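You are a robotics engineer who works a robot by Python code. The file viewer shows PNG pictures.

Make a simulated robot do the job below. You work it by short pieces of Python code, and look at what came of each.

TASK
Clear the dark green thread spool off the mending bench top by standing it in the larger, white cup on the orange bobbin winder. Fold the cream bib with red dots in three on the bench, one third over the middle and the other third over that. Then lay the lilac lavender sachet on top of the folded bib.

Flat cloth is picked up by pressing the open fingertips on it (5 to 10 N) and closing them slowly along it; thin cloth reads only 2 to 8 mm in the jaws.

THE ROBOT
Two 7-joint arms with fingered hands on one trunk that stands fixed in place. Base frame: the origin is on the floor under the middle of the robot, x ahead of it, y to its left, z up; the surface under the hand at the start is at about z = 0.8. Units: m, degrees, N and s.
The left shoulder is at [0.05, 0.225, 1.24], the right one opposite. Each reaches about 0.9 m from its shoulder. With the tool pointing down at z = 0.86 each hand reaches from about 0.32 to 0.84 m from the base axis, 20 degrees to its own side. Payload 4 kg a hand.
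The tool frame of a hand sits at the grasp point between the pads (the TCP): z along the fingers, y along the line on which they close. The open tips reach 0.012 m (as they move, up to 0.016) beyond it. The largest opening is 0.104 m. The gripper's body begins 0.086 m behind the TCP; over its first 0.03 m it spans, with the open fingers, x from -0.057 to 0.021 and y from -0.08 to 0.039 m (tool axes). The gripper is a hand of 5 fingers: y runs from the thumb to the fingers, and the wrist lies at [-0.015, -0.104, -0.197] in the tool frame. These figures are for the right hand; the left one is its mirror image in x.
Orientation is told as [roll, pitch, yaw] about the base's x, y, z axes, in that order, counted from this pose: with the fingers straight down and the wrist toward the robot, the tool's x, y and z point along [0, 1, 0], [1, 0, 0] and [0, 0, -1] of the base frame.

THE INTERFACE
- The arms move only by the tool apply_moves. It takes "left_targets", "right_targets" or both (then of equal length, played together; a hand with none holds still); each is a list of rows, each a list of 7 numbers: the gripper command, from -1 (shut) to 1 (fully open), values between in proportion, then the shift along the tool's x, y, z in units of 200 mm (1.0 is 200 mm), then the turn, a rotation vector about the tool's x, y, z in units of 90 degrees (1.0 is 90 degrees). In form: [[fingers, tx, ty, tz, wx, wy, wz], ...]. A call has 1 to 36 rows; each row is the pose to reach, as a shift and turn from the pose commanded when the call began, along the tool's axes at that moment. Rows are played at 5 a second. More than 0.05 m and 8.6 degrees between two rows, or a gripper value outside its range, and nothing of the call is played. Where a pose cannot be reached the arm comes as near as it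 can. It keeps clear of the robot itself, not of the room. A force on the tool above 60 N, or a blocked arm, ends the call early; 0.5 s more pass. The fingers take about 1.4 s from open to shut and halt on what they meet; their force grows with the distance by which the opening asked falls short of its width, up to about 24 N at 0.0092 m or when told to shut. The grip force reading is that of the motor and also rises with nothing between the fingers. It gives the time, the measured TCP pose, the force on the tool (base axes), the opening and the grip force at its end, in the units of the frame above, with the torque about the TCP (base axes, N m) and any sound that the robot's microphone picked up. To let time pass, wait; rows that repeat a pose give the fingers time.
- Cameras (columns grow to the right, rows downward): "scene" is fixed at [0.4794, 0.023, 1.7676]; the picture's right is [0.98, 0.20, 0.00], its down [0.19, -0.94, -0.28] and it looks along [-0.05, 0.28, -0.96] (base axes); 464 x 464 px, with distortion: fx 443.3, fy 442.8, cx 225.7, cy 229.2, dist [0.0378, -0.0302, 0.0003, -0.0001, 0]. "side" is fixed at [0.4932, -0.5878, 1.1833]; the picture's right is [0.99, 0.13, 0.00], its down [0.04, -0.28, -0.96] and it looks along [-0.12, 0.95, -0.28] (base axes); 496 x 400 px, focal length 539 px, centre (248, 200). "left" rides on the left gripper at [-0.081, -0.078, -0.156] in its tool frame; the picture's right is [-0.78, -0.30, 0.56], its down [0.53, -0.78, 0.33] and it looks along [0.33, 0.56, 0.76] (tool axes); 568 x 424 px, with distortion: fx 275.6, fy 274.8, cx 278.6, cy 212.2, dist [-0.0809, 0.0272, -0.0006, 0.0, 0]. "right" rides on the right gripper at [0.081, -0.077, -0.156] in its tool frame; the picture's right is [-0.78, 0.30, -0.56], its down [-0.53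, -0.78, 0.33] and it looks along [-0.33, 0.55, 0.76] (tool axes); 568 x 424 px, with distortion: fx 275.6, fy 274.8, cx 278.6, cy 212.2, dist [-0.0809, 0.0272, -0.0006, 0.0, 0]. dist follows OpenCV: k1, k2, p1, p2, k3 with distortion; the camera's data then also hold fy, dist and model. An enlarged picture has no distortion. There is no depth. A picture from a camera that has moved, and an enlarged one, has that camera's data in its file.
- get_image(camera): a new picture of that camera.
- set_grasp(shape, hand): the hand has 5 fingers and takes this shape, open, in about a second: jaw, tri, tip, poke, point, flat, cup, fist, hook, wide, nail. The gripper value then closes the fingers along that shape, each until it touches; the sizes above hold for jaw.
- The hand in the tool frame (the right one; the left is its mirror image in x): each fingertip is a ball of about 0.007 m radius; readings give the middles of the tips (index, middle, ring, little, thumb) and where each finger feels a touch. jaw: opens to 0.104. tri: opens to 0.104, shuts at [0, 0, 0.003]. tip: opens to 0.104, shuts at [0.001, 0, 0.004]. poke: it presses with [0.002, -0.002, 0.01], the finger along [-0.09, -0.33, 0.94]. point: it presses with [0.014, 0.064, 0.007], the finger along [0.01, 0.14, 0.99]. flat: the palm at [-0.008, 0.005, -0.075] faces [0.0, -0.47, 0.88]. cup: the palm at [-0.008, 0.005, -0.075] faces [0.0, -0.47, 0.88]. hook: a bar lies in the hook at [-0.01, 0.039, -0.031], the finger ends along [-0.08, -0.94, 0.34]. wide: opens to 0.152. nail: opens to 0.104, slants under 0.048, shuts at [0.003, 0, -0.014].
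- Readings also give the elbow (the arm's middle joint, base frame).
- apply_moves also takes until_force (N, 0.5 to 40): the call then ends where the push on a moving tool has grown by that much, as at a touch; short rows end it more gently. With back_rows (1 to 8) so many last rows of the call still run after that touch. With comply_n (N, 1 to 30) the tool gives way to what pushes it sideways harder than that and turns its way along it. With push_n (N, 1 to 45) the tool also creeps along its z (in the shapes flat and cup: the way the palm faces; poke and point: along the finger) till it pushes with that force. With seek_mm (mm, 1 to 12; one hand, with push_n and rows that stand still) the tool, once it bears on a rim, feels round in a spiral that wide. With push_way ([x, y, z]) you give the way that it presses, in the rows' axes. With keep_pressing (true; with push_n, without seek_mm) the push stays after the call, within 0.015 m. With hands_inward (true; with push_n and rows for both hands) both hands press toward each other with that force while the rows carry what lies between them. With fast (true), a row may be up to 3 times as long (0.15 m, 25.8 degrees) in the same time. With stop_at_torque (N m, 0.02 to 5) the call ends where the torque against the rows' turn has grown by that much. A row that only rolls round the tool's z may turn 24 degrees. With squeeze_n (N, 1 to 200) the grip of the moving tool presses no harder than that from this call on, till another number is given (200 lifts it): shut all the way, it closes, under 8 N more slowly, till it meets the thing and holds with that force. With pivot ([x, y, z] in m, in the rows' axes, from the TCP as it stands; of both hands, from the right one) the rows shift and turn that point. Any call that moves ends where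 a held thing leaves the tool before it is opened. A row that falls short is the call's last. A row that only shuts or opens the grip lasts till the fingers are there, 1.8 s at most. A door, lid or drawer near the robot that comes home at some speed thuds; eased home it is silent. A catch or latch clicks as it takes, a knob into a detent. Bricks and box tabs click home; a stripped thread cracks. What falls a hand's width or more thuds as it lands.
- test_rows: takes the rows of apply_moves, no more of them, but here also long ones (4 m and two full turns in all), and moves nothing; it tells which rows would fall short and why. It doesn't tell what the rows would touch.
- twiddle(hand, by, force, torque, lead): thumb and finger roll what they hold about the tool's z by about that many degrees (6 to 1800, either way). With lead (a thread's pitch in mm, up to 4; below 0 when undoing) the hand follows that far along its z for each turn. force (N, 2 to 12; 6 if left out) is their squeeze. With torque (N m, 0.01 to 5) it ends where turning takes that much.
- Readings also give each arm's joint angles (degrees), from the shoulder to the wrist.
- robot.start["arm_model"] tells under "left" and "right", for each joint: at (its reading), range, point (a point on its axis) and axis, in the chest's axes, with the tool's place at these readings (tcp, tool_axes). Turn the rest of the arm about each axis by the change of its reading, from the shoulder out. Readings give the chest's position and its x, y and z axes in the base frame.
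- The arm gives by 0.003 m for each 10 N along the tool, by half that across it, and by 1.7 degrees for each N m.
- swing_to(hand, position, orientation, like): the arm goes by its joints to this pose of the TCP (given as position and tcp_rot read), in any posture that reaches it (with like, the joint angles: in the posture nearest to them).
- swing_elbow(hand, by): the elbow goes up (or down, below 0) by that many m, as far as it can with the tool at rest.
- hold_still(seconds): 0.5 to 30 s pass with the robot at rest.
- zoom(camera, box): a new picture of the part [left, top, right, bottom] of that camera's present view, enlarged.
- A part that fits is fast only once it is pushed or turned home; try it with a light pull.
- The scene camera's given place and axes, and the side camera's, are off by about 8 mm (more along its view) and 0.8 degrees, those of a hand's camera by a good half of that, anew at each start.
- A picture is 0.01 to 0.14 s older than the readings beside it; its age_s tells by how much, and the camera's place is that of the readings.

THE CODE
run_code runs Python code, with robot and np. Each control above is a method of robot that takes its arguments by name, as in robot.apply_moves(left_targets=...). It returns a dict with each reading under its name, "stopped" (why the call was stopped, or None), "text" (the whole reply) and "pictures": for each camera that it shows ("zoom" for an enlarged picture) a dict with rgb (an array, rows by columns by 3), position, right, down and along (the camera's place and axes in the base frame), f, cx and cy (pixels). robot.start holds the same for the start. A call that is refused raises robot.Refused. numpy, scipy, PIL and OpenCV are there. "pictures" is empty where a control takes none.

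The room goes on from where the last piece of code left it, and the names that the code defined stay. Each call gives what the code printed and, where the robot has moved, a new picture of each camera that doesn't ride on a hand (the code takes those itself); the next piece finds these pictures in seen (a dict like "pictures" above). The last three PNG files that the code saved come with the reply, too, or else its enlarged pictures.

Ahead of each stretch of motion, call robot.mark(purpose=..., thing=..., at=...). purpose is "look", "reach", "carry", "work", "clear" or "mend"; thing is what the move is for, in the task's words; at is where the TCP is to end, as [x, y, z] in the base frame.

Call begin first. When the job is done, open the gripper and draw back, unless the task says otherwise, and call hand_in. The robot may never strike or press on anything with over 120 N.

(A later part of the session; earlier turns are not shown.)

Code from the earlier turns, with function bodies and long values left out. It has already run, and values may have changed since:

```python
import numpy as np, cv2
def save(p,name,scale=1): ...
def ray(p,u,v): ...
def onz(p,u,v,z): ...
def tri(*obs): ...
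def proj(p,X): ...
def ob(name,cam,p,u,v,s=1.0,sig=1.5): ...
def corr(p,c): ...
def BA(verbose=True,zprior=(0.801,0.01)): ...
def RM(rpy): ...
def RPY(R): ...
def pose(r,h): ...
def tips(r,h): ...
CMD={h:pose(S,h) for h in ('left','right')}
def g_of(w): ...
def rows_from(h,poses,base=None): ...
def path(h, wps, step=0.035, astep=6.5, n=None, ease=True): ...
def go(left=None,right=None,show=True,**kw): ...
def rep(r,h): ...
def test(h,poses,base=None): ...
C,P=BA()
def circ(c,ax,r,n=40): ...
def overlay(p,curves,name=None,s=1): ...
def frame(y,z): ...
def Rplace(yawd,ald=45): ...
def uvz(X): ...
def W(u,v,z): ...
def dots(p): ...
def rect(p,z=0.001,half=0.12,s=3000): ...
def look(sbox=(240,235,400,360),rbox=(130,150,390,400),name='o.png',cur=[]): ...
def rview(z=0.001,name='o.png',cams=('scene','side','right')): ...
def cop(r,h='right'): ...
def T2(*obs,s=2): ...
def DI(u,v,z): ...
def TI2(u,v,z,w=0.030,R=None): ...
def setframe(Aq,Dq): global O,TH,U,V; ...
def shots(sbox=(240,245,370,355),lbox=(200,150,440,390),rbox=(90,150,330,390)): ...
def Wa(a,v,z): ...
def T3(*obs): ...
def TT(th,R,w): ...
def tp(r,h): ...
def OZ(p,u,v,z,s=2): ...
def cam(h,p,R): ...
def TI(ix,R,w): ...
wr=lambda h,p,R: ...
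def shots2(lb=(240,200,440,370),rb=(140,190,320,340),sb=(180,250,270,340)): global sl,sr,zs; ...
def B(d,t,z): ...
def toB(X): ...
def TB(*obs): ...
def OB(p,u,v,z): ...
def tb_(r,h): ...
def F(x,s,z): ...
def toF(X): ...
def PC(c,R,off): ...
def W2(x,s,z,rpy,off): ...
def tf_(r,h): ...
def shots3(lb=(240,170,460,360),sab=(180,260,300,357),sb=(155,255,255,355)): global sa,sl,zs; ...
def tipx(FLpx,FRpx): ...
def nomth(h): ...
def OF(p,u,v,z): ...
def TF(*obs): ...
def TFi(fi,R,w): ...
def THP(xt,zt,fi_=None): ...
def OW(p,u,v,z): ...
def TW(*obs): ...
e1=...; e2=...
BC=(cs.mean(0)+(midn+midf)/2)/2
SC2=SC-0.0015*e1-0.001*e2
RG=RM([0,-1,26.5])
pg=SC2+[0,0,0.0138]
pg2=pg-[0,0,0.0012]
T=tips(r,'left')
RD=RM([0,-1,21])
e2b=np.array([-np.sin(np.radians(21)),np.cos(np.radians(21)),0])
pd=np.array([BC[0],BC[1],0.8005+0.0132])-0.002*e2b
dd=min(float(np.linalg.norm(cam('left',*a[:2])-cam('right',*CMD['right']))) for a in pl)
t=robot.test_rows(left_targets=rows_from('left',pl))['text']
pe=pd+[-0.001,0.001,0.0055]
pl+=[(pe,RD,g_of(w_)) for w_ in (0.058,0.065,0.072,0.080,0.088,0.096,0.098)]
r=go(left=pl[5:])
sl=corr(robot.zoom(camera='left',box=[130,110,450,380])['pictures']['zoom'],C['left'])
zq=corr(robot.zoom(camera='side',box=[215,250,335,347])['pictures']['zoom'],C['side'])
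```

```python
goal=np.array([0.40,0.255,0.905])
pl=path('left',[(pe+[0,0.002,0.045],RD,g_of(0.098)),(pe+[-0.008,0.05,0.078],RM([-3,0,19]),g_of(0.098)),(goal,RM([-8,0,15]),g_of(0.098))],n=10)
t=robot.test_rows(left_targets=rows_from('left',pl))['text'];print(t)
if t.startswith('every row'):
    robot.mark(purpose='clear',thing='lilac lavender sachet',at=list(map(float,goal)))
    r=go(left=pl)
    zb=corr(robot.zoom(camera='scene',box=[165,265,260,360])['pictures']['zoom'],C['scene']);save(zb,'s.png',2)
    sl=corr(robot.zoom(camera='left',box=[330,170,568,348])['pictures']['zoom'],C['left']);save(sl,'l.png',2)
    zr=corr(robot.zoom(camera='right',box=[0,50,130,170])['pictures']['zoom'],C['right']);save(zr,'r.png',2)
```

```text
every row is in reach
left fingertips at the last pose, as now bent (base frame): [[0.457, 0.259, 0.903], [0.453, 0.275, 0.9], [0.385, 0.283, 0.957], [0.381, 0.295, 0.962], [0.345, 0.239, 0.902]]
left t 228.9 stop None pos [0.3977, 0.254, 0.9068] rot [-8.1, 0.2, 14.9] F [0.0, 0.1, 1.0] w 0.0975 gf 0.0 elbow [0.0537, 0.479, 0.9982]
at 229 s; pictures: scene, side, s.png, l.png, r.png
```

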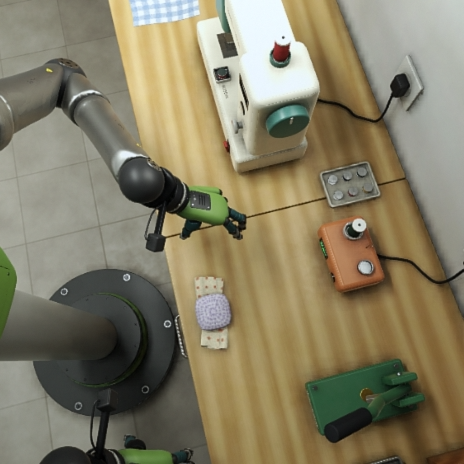

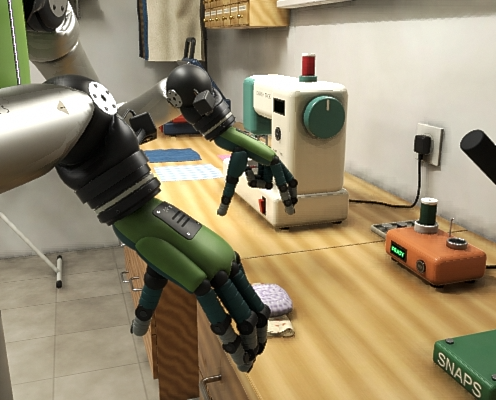

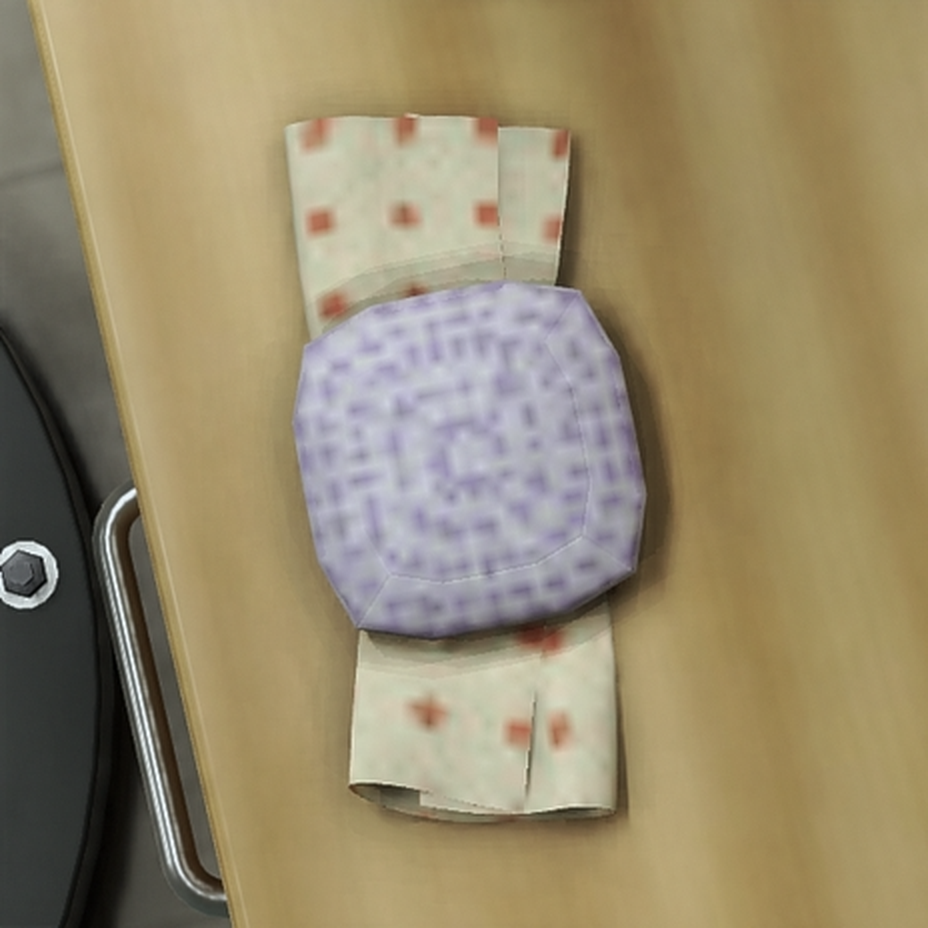

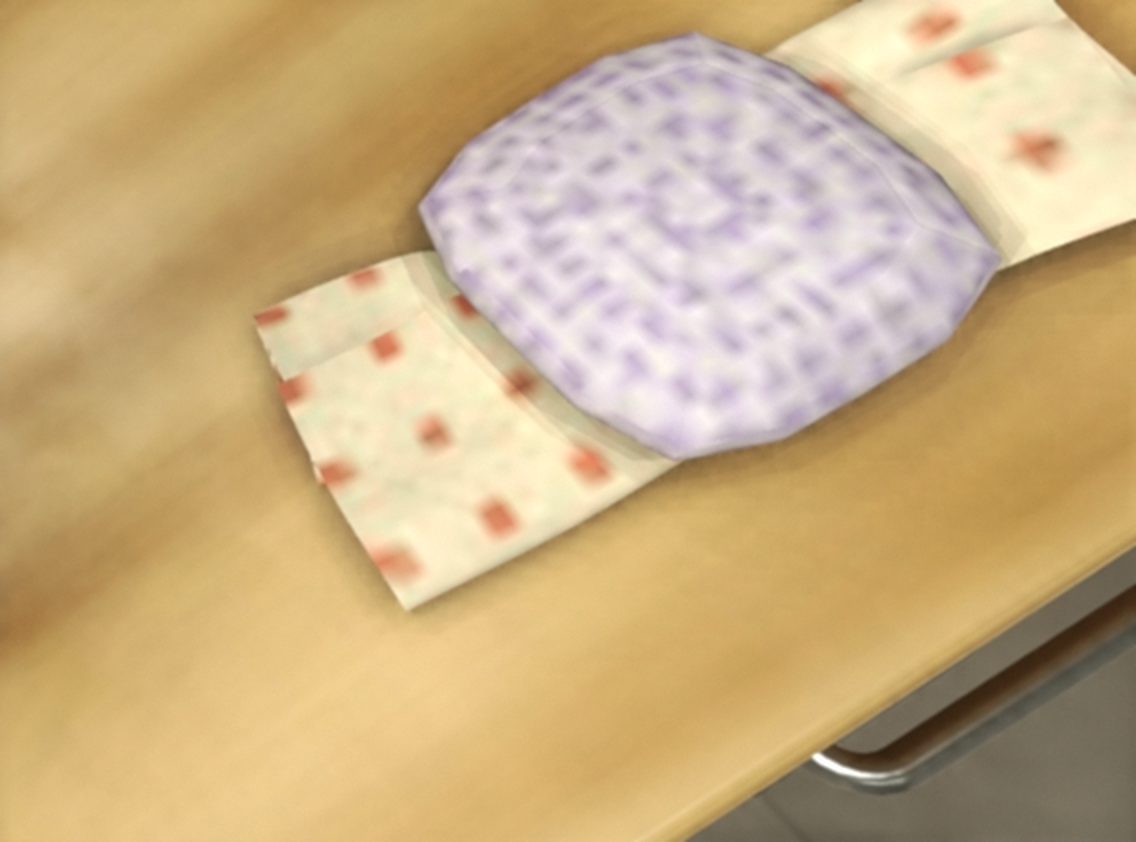

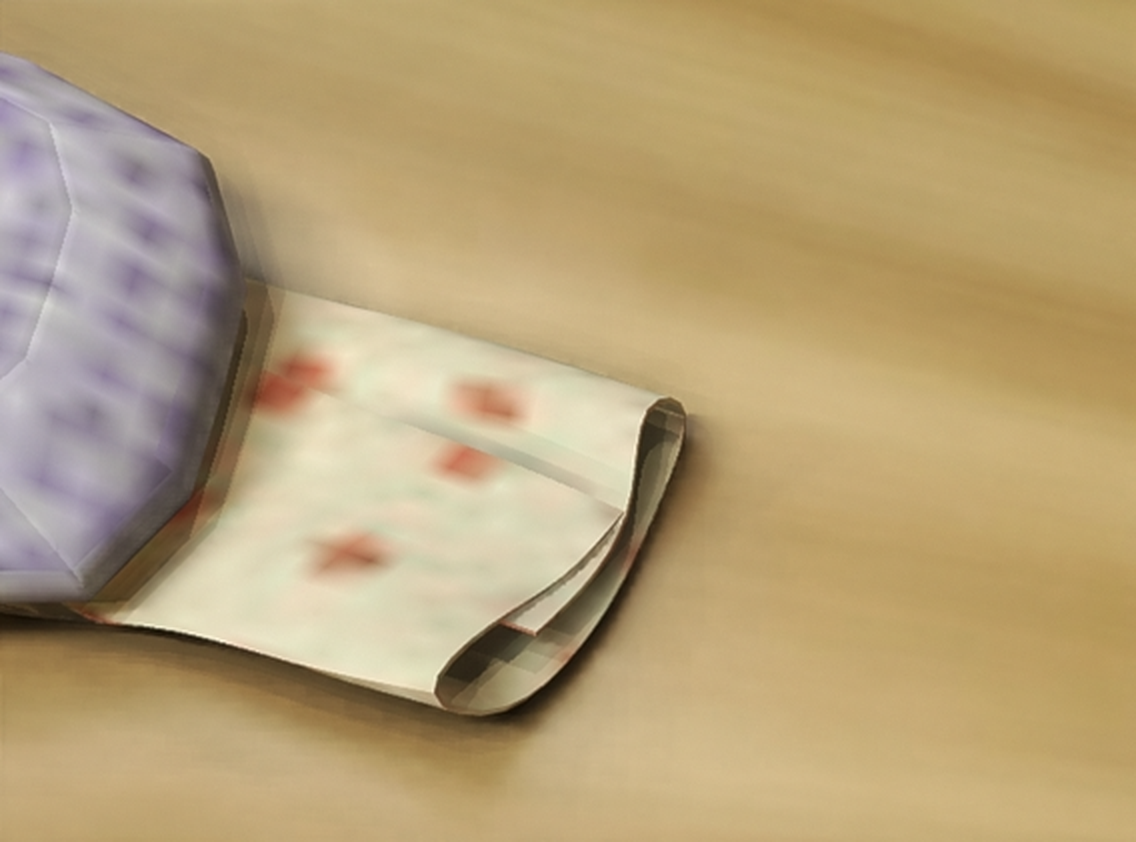

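```python
def OBz(u,v,z): return toB(OW(zb,u,v,z))
for nm,(u,v,z) in dict(creaseL=(285,125,0.008),f1L=(412,114,0.006),A=(497,119,0.008),tipL=(571,129,0.004),creaseR=(349,784,0.014),f1R=(420,803,0.004),D=(523,812,0.006),tipR=(615,808,0.006)).items(): print(nm,OBz(u,v,z))
ptsS=np.array([OW(zb,u,v,0.015) for u,v in [(305,346),(582,290),(636,569),(358,626)]]);SC3=ptsS.mean(0);print(SC3,toB(SC3),np.degrees(np.arctan2(*(ptsS[1]+ptsS[2]-ptsS[0]-ptsS[3])[[1,0]])))
print(TW((zb,305,346),(sl,679,457)),TW((zb,358,626),(sl,1000,262)),TW((zb,582,290),(sl,420,207)))
print('L end',TB((zb,285,125),(sl,409,609)),TB((zb,571,129),(sl,255,317)),TB((zb,497,119),(sl,278,382)),TB((zb,412,114),(sl,319,484)))
```

```text
creaseL [48.  41.4  8. ]
f1L [76.2 37.2  6. ]
A [94.4 31.1  8. ]
tipL [110.   25.6   4. ]
creaseR [  29.8 -101.4   14. ]
f1R [  43.2 -108.5    4. ]
D [  64.3 -115.8    6. ]
tipR [  83.6 -119.8    6. ]
[0.4301 0.1098 0.8155] [ 71.1 -40.7  15. ] 22.72827787621057
(array([0.39  , 0.1262, 0.8162]), [0.0002, 0.0002]) (array([0.4137, 0.0701, 0.8115]), [0.0001, 0.0001]) (array([0.4469, 0.1503, 0.8155]), [0.0003, 0.0003])
L end (array([47.9, 42.4,  2.5]), [0.0, 0.0]) (array([110.2,  26.1,   1.8]), [0.0001, 0.0001]) (array([94.8, 31.9,  5.5]), [0.0005, 0.0005]) (array([76.2, 39.1, -3.8]), [0.0001, 0.0001])
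at 229 s; pictures: none, as the robot has not moved
```

```python
CMD['left']=pose(r,'left')
RG=RM([0,-1,22.5]);pg=np.array([SC3[0],SC3[1],0.8005+0.0175])
pl=path('left',[(pg+[-0.006,0.04,0.072],RM([-2,-1,20]),g_of(0.096)),(pg+[0,0.002,0.035],RG,g_of(0.096)),(pg,RG,g_of(0.092))],n=12)
t=robot.test_rows(left_targets=rows_from('left',pl))['text'];print(t)
if t.startswith('every row'):
    robot.mark(purpose='mend',thing='lilac lavender sachet',at=list(map(float,pg)))
    r=go(left=pl,show=False);tb_(r,'left')
    r=go(left=[(pg,RG,g_of(0.083)),(pg,RG,-1),(pg,RG,-1)],squeeze_n=3);tb_(r,'left');print([l for l in r['text'].split('\n') if 'touch' in l])
    sl=corr(robot.zoom(camera='left',box=[130,110,450,380])['pictures']['zoom'],C['left']);save(sl,'l.png',2)
    zq=corr(robot.zoom(camera='side',box=[215,250,335,347])['pictures']['zoom'],C['side']);save(zq,'s.png',2)
```

```text
every row is in reach
left fingertips at the last pose, as now bent (base frame): [[0.488, 0.123, 0.813], [0.482, 0.139, 0.814], [0.416, 0.13, 0.872], [0.411, 0.14, 0.878], [0.381, 0.088, 0.812]]
left [[123.0, -53.2, 12.1], [124.9, -35.6, 13.1], [65.5, -16.0, 71.7], [66.0, -6.0, 78.7], [22.0, -38.3, 10.7]]
left t 233.7 stop None pos [0.4325, 0.1092, 0.8153] rot [-0.1, -1.2, 22.3] F [0.3, -0.2, 0.1] w 0.0769 gf 2.8 elbow [0.1363, 0.3371, 0.9207]
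left [[126.2, -54.8, 11.5], [114.7, -36.6, 10.9], [66.8, -16.4, 74.9], [66.8, -6.2, 80.7], [32.3, -40.2, 10.9]]
['left_touch: [-, [0.0076, 0.0376, 0.003], -, -, [0.0006, -0.0334, 0.0011]]']
at 234 s; pictures: scene, side, l.png, s.png
```

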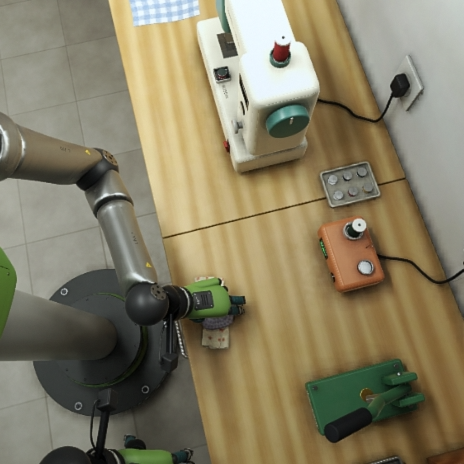

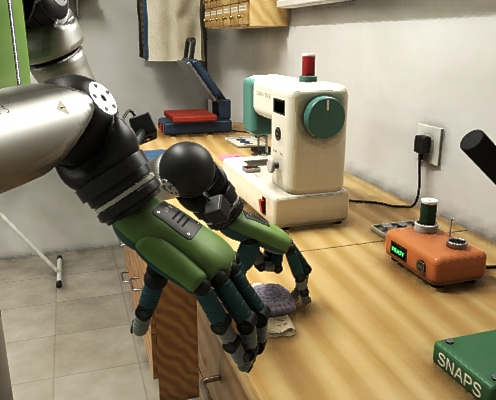

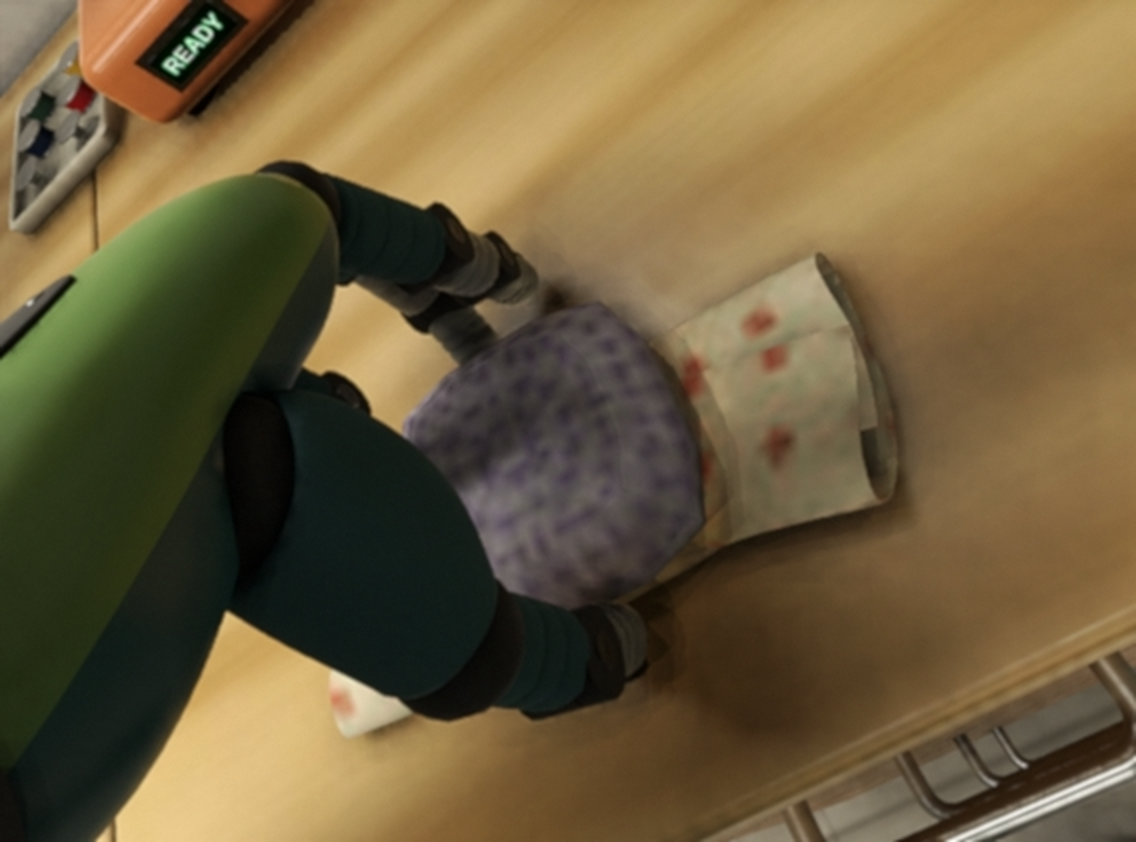

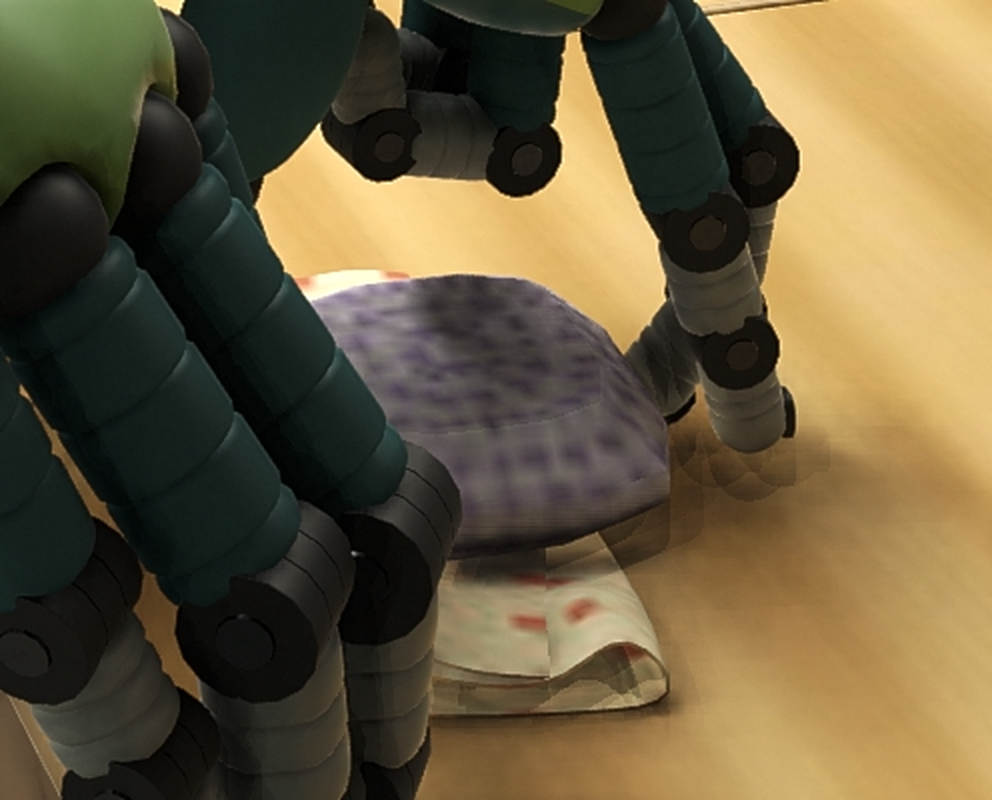

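```python
pl=[(pg+[0,0,dz_],RG,-1) for dz_ in (0,0.001,0.003,0.007,0.013,0.020,0.027)]
r=go(left=pl,squeeze_n=4.5);tb_(r,'left');print([l for l in r['text'].split('\n') if 'touch' in l])
sl=corr(robot.zoom(camera='left',box=[130,110,450,380])['pictures']['zoom'],C['left']);save(sl,'l.png',2)
zq=corr(robot.zoom(camera='side',box=[215,250,335,347])['pictures']['zoom'],C['side']);save(zq,'s.png',2)
```

```text
left t 235.5 stop None pos [0.4337, 0.1107, 0.8434] rot [-0.2, -1.2, 22.3] F [-0.3, 0.7, -0.7] w 0.0748 gf 4.7 elbow [0.1465, 0.3307, 0.9202]
left [[126.4, -53.3, 38.9], [115.7, -35.5, 39.0], [70.1, -15.8, 106.3], [69.6, -4.5, 111.3], [36.1, -38.9, 38.6]]
['left_touch: [-, [0.0075, 0.0349, 0.0018], -, -, [0.0, -0.0333, 0.001]]']
at 235 s; pictures: scene, side, l.png, s.png
```

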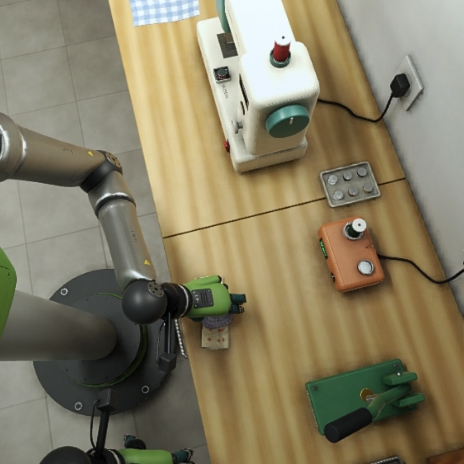

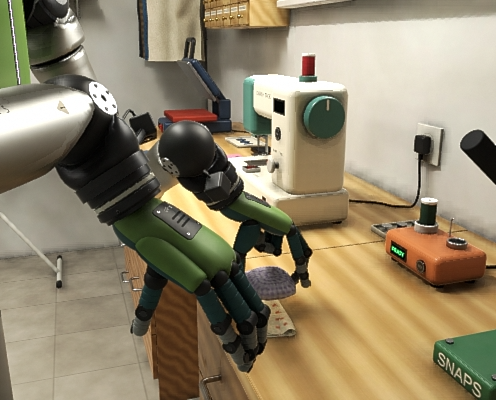

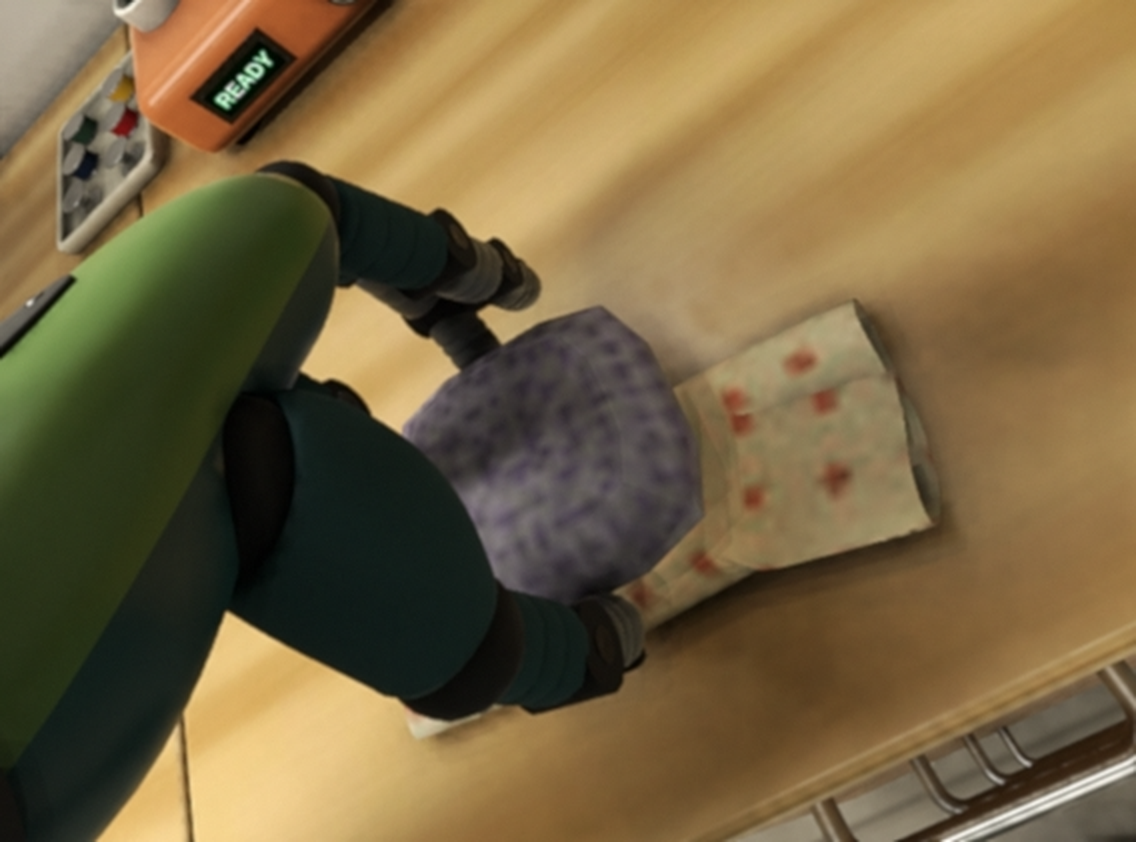

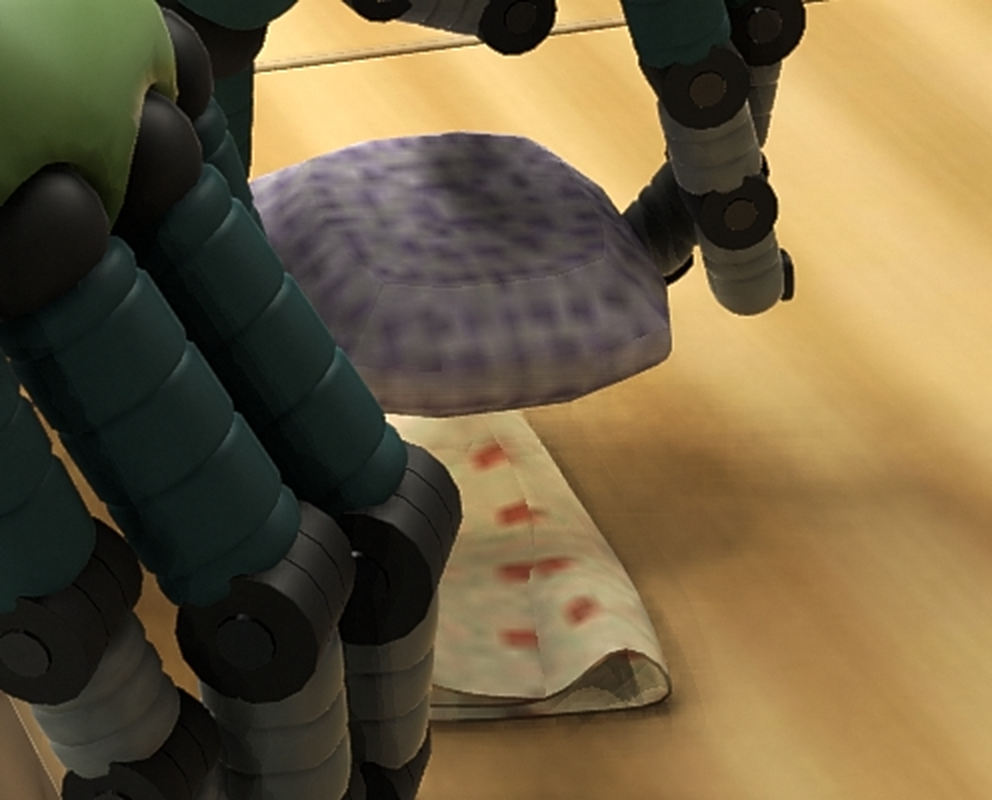

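```python
goal=np.array([0.495,0.32,0.84]);RW=RM([0,-1,5])
pl=path('left',[(pg+[0.012,0.05,0.038],RM([0,-1,18]),-1),(goal,RW,-1)],n=12)
t=robot.test_rows(left_targets=rows_from('left',pl))['text'];print(t)
if t.startswith('every row'):
    robot.mark(purpose='mend',thing='lilac lavender sachet',at=list(map(float,goal)))
    r=go(left=pl);print([l for l in r['text'].split('\n') if 'touch' in l])
    zb=corr(robot.zoom(camera='scene',box=[165,265,260,360])['pictures']['zoom'],C['scene']);save(zb,'s.png',2)
    sl=corr(robot.get_image(camera='left')['pictures']['left'],C['left']);save(sl,'l.png',2)
    zr=corr(robot.zoom(camera='right',box=[0,50,130,170])['pictures']['zoom'],C['right']);save(zr,'r.png',2)
```

```text
every row is in reach
left fingertips at the last pose, as now bent (base frame): [[0.551, 0.315, 0.835], [0.538, 0.331, 0.836], [0.489, 0.344, 0.902], [0.487, 0.356, 0.907], [0.459, 0.316, 0.835]]
left t 238.3 stop None pos [0.4974, 0.3205, 0.8396] rot [0.1, -1.3, 5.2] F [0.4, -0.4, 0.3] w 0.0716 gf 4.2 elbow [0.1039, 0.4947, 1.019]
['left_touch: [-, [0.0084, 0.0352, 0.0032], -, -, [-0.0012, -0.0313, 0.0014]]']
at 238 s; pictures: scene, side, s.png, l.png, r.png
```

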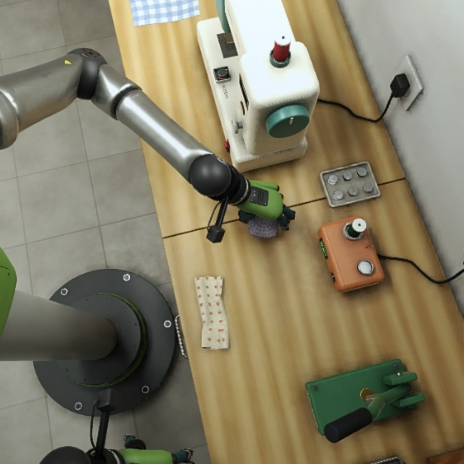

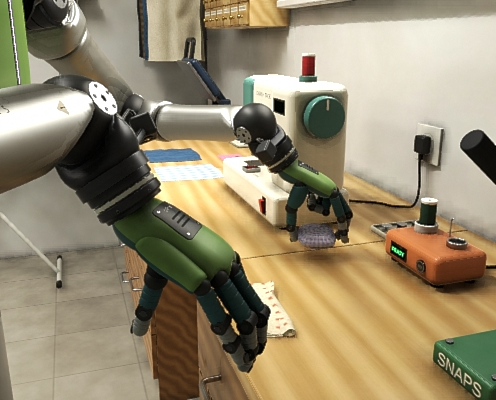

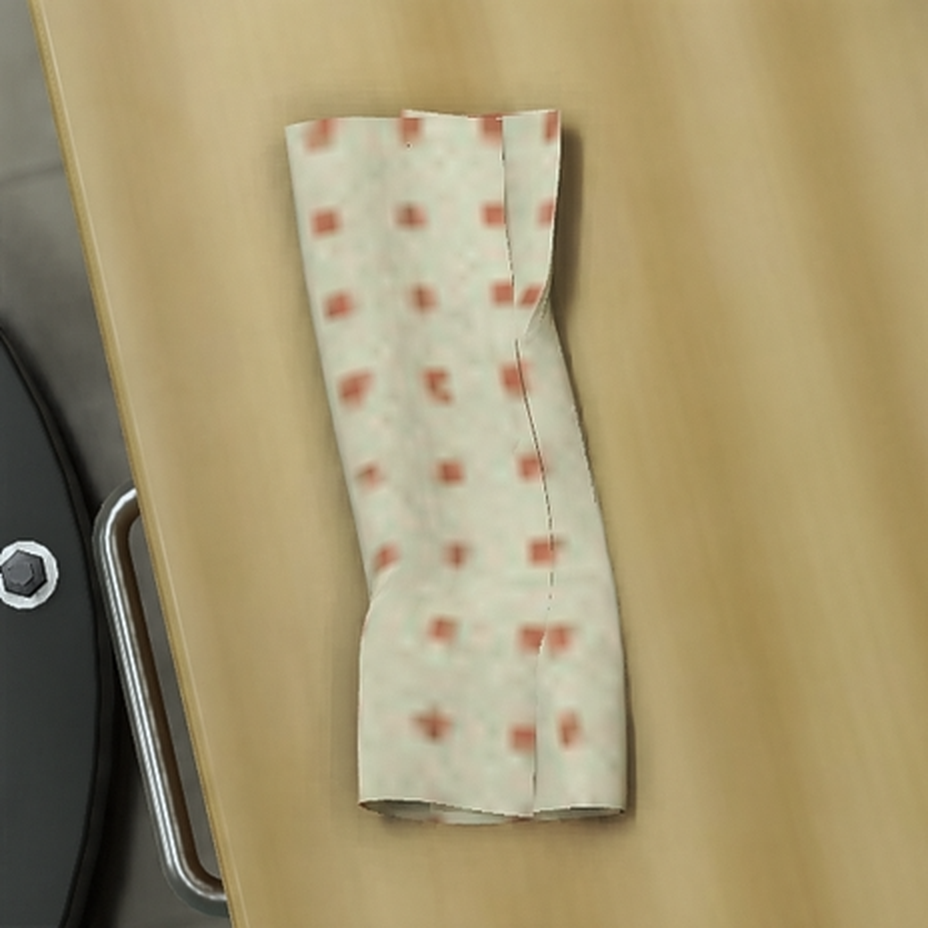

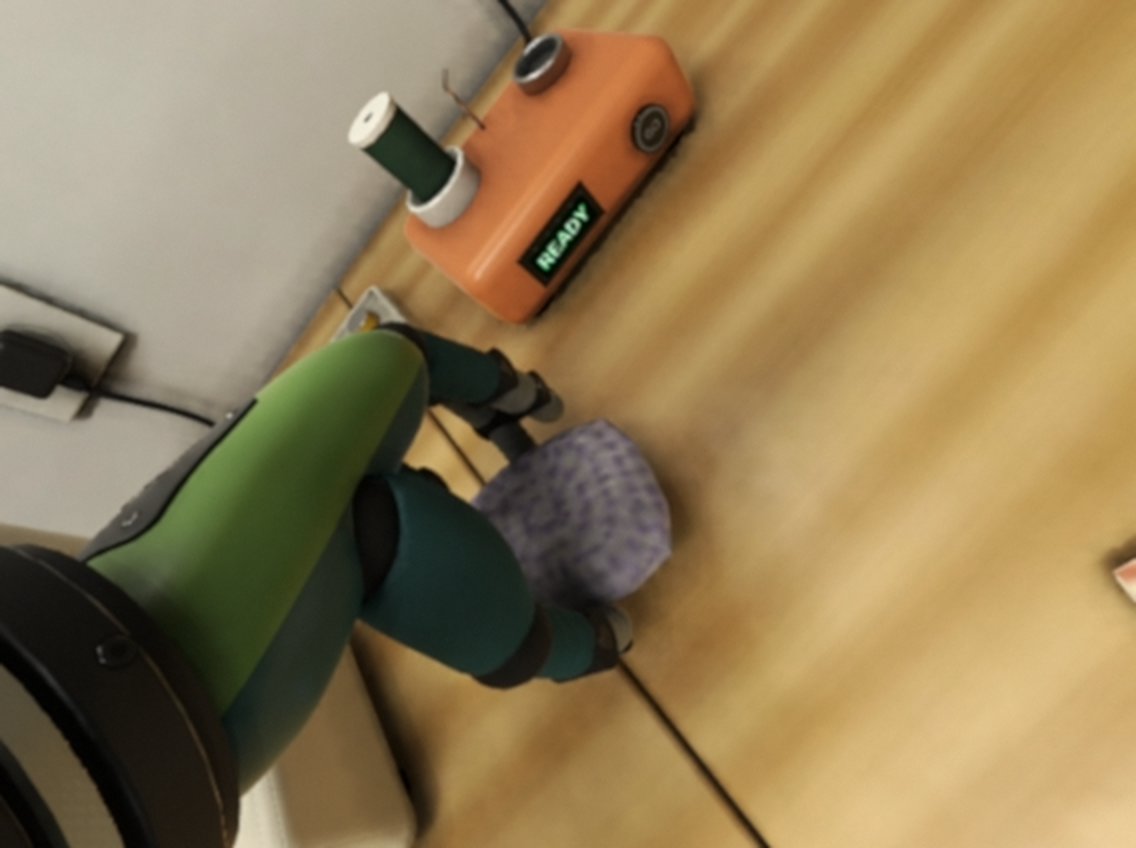

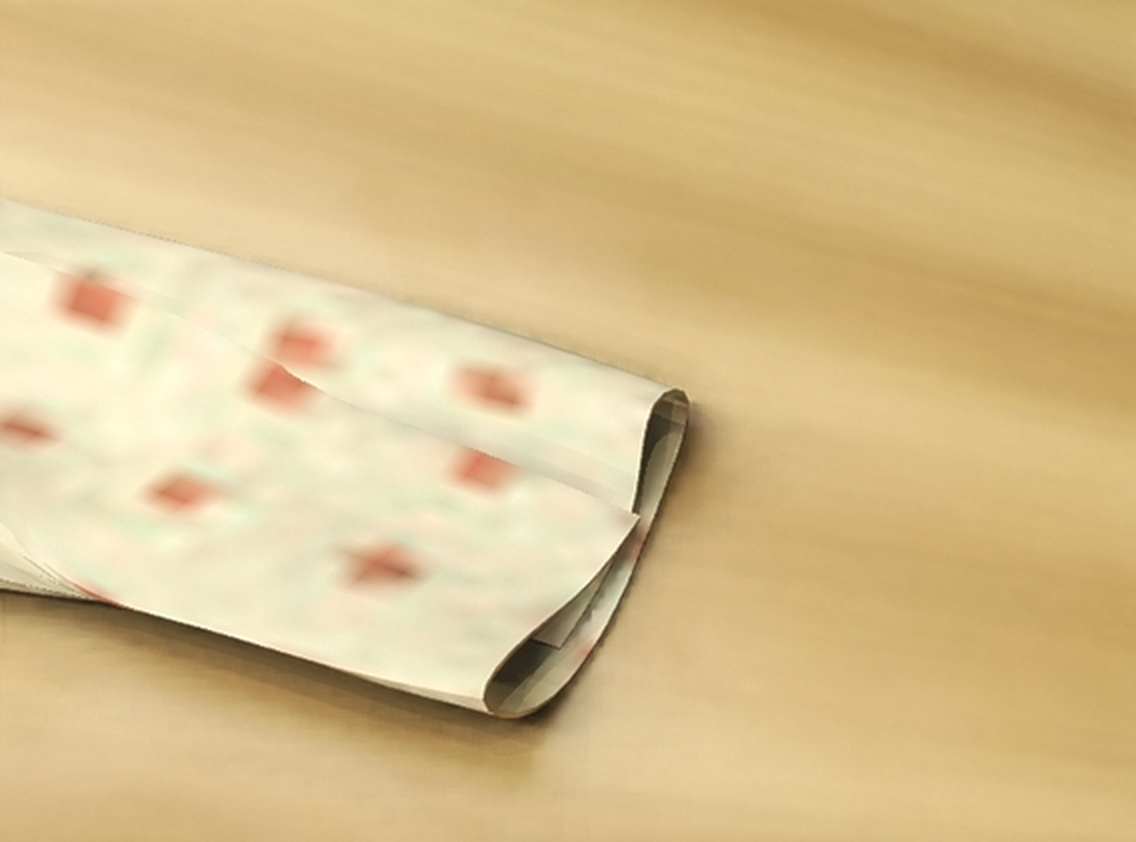

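```python
def setG(a,b):
    global G0,GU,GV,GY
    G0=a.copy();G0[2]=0.8005;GV=(b-a)*[1,1,0];GV/=np.linalg.norm(GV);GU=np.array([-GV[1],GV[0],0]);GY=np.degrees(np.arctan2(GU[1],GU[0]))
def G(x,s,z): return G0+GU*x+GV*s+[0,0,z]
def toG(X): return np.round(np.array([(X-G0)@GU,(X-G0)@GV,X[2]-0.8005])*1000,1)
setG(OW(zb,286,125,0.005),OW(zb,370,598,0.005));print(GY)
for nm,(u,v,z) in dict(f1L=(403,110,0.004),A=(503,117,0.006),t0=(560,110,0.009),t1=(555,215,0.011),t2=(547,295,0.012),t3=(575,400,0.004),t4=(610,560,0.004),t5=(627,808,0.006),D=(533,817,0.005),c0=(358,802,0.012),c1=(361,650,0.012),c2=(370,598,0.005),c3=(322,350,0.005)).items(): print(nm,toG(OW(zb,u,v,z)))
def TH2(xt,zt,xf,zf,s,roll=5):
    # thumb centre (xt,zt), index/middle centre (xf,zf), thumb at station s
    dx=xf-xt;dz_=zt-zf-0.0015;w_=np.hypot(dx,dz_)-0.014
    R=RM([roll,np.degrees(np.arctan2(dz_,dx)),GY]);return (G(xt,s,zt)-R@np.array([0,-(w_/2+0.007),0.0025]),R,g_of(w_))
hov=TH2(0.005,0.030,0.074,0.033,0.014)
CMD['right']=pose(r,'right')
pr=path('right',[(np.array([0.40,0.05,0.885]),RM([4,1,12]),0.4),hov],n=14)
print(min(float(np.linalg.norm(cam('right',*a[:2])-cam('left',*CMD['left']))) for a in pr))
t=robot.test_rows(right_targets=rows_from('right',pr))['text'];print(t)
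if t.startswith('every row'):
    robot.mark(purpose='mend',thing='cream bib with red dots',at=list(map(float,hov[0]-[0,0,0.02])))
    r=go(right=pr);print([toG(x).tolist() for x in tips(r,'right')])
    sr=corr(robot.zoom(camera='right',box=[170,190,390,360])['pictures']['zoom'],C['right']);save(sr,'r.png',2)
    zq=corr(robot.zoom(camera='side',box=[215,245,315,345])['pictures']['zoom'],C['side']);save(zq,'s.png',2)
```

```text
22.435730342714265
f1L [26.4  1.5  4. ]
A [48.1  7.8  6. ]
t0 [60.9  9.2  9. ]
t1 [55.3 32.5 11. ]
t2 [50.2 49.7 12. ]
t3 [52.  72.5  4. ]
t4 [ 52.9 108.    4. ]
t5 [ 46.3 160.1   6. ]
D [ 26.2 158.    5. ]
c0 [ -9.8 148.   12. ]
c1 [ -3.6 116.9  12. ]
c2 [  0. 106.   5.]
c3 [-0.9 51.   5. ]
0.11650469574455553
every row is in reach
right fingertips at the last pose, as now bent (base frame): [[0.464, 0.203, 0.84], [0.471, 0.187, 0.839], [0.477, 0.171, 0.841], [0.481, 0.155, 0.857], [0.366, 0.156, 0.833]]
right t 241.6 stop None pos [0.4172, 0.177, 0.8402] rot [4.9, -3.8, 22.2] F [-0.1, -0.2, -1.0] w 0.0551 gf 0.0 elbow [0.3437, -0.225, 1.0457]
[[76.1, 8.4, 38.1], [76.8, 24.6, 37.5], [76.9, 41.4, 39.6], [77.2, 56.7, 50.3], [6.9, 14.0, 35.2]]
at 242 s; pictures: scene, side, r.png, s.png
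```

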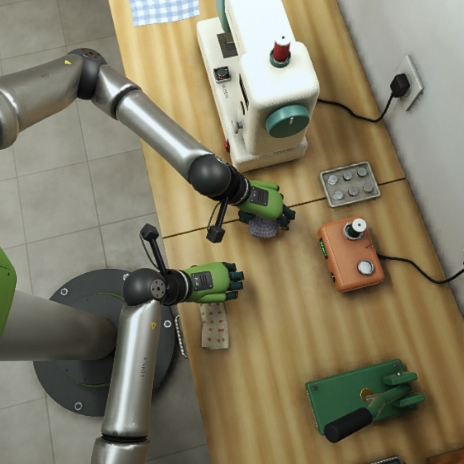

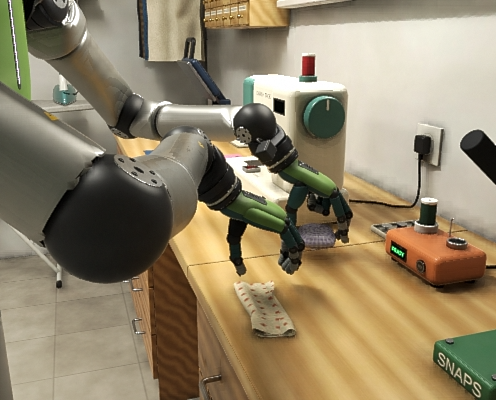

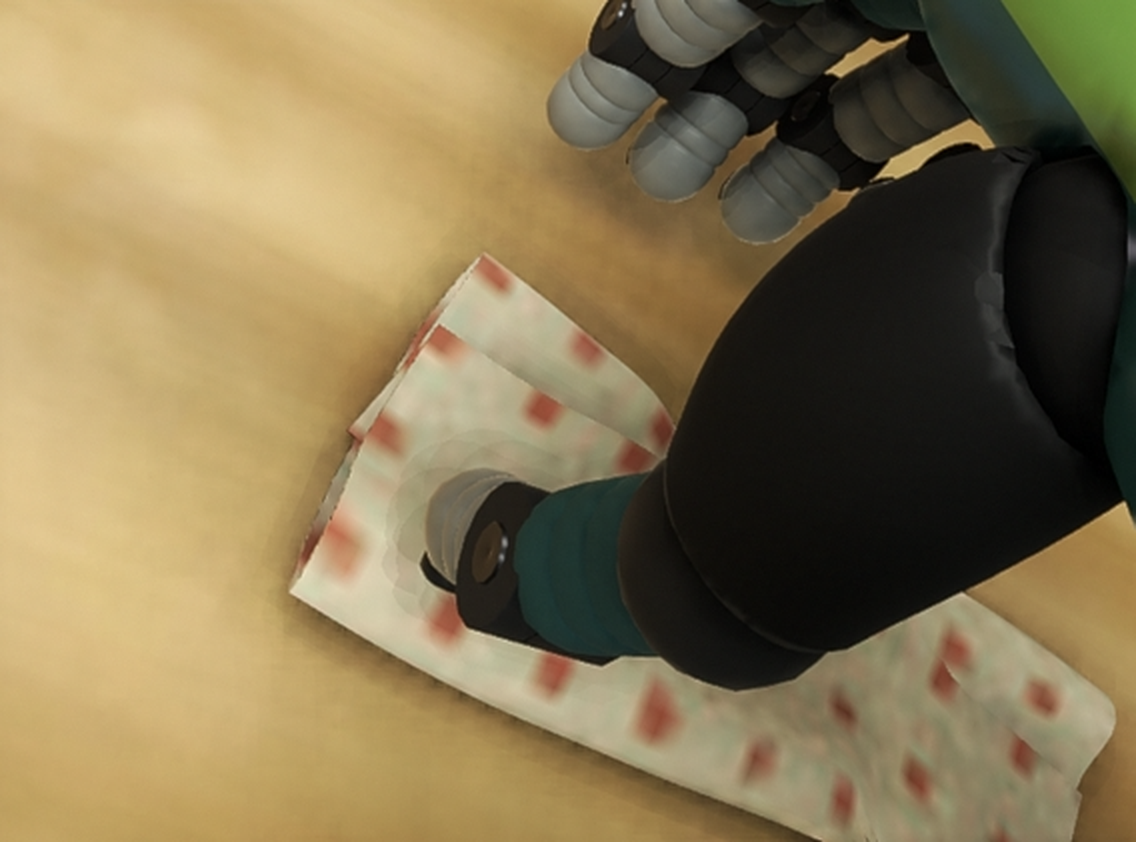

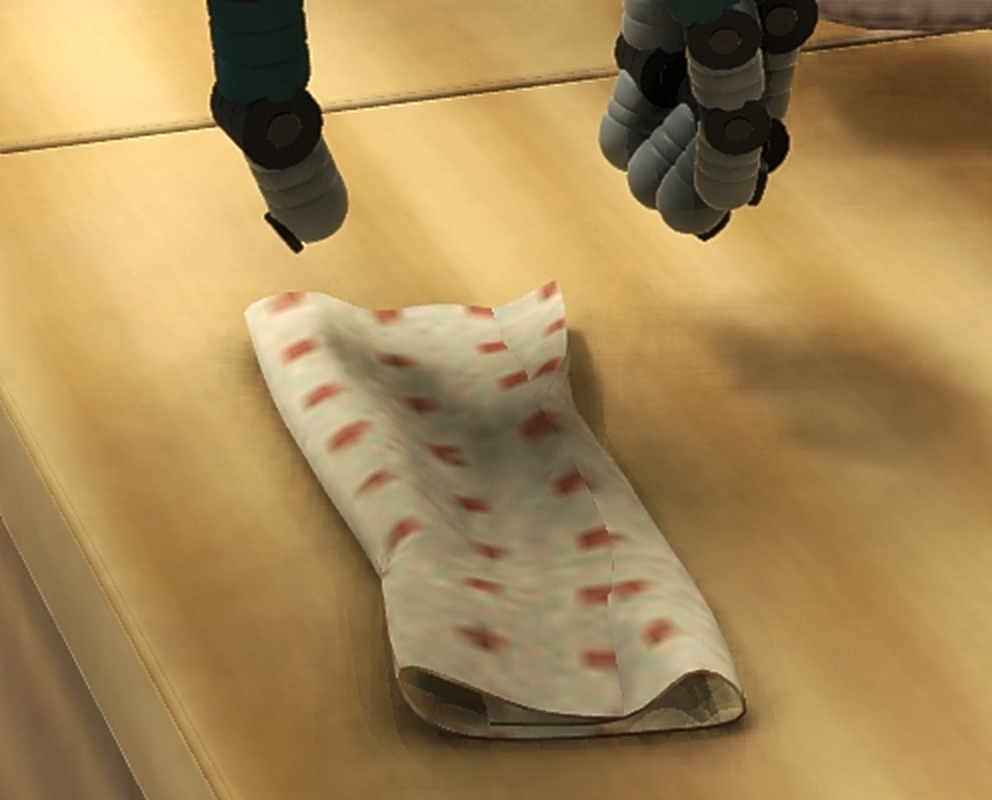

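```python
print('t0',toG(TW((sr,484,253),(zq,556,281),(zb,560,110))[0]),'A',toG(TW((sr,440,324),(zq,494,308),(zb,503,117))[0]),'cL',toG(TW((sr,290,591),(zq,245,312),(zb,286,125))[0]))
CMD['right']=pose(r,'right');S0=0.020
pr=[TH2(0.0045,z_,0.072,z_+0.002,S0) for z_ in (0.029,0.022,0.016)]
r=go(right=pr,show=False)
pr=[TH2(0.0045,z_,0.072,z_+0.002,S0) for z_ in (0.013,0.0105,0.0085,0.0065,0.005)]
r=go(right=pr,until_force=3);print([toG(x).tolist() for x in tips(r,'right')]);print(toG(CMD['right'][0]))
sr=corr(robot.zoom(camera='right',box=[170,160,390,330])['pictures']['zoom'],C['right']);save(sr,'r.png',2)
zq=corr(robot.zoom(camera='side',box=[220,260,300,325])['pictures']['zoom'],C['side']);save(zq,'s.png',2)
```

```text
t0 [61.2  9.4  9.9] A [48.6  7.8  4.9] cL [0.2 0.4 6.2]
right t 243.9 stop stopped in row 4 (right hand): the force on the tool changed by as much as was asked; the commanded pose now lies on the row's line, as far along as the tool got pos [0.4157, 0.1712, 0.8133] rot [5.1, -2.9, 22.7] F [0.5, -0.5, 1.5] w 0.0544 gf 0.0 elbow [0.3375, -0.23, 1.0343]
[[71.0, 11.8, 10.8], [72.1, 29.6, 9.5], [72.4, 45.2, 12.2], [72.9, 61.0, 23.4], [2.8, 19.5, 8.3]]
[37.2 19.  12.8]
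at 244 s; pictures: scene, side, r.png, s.png
```

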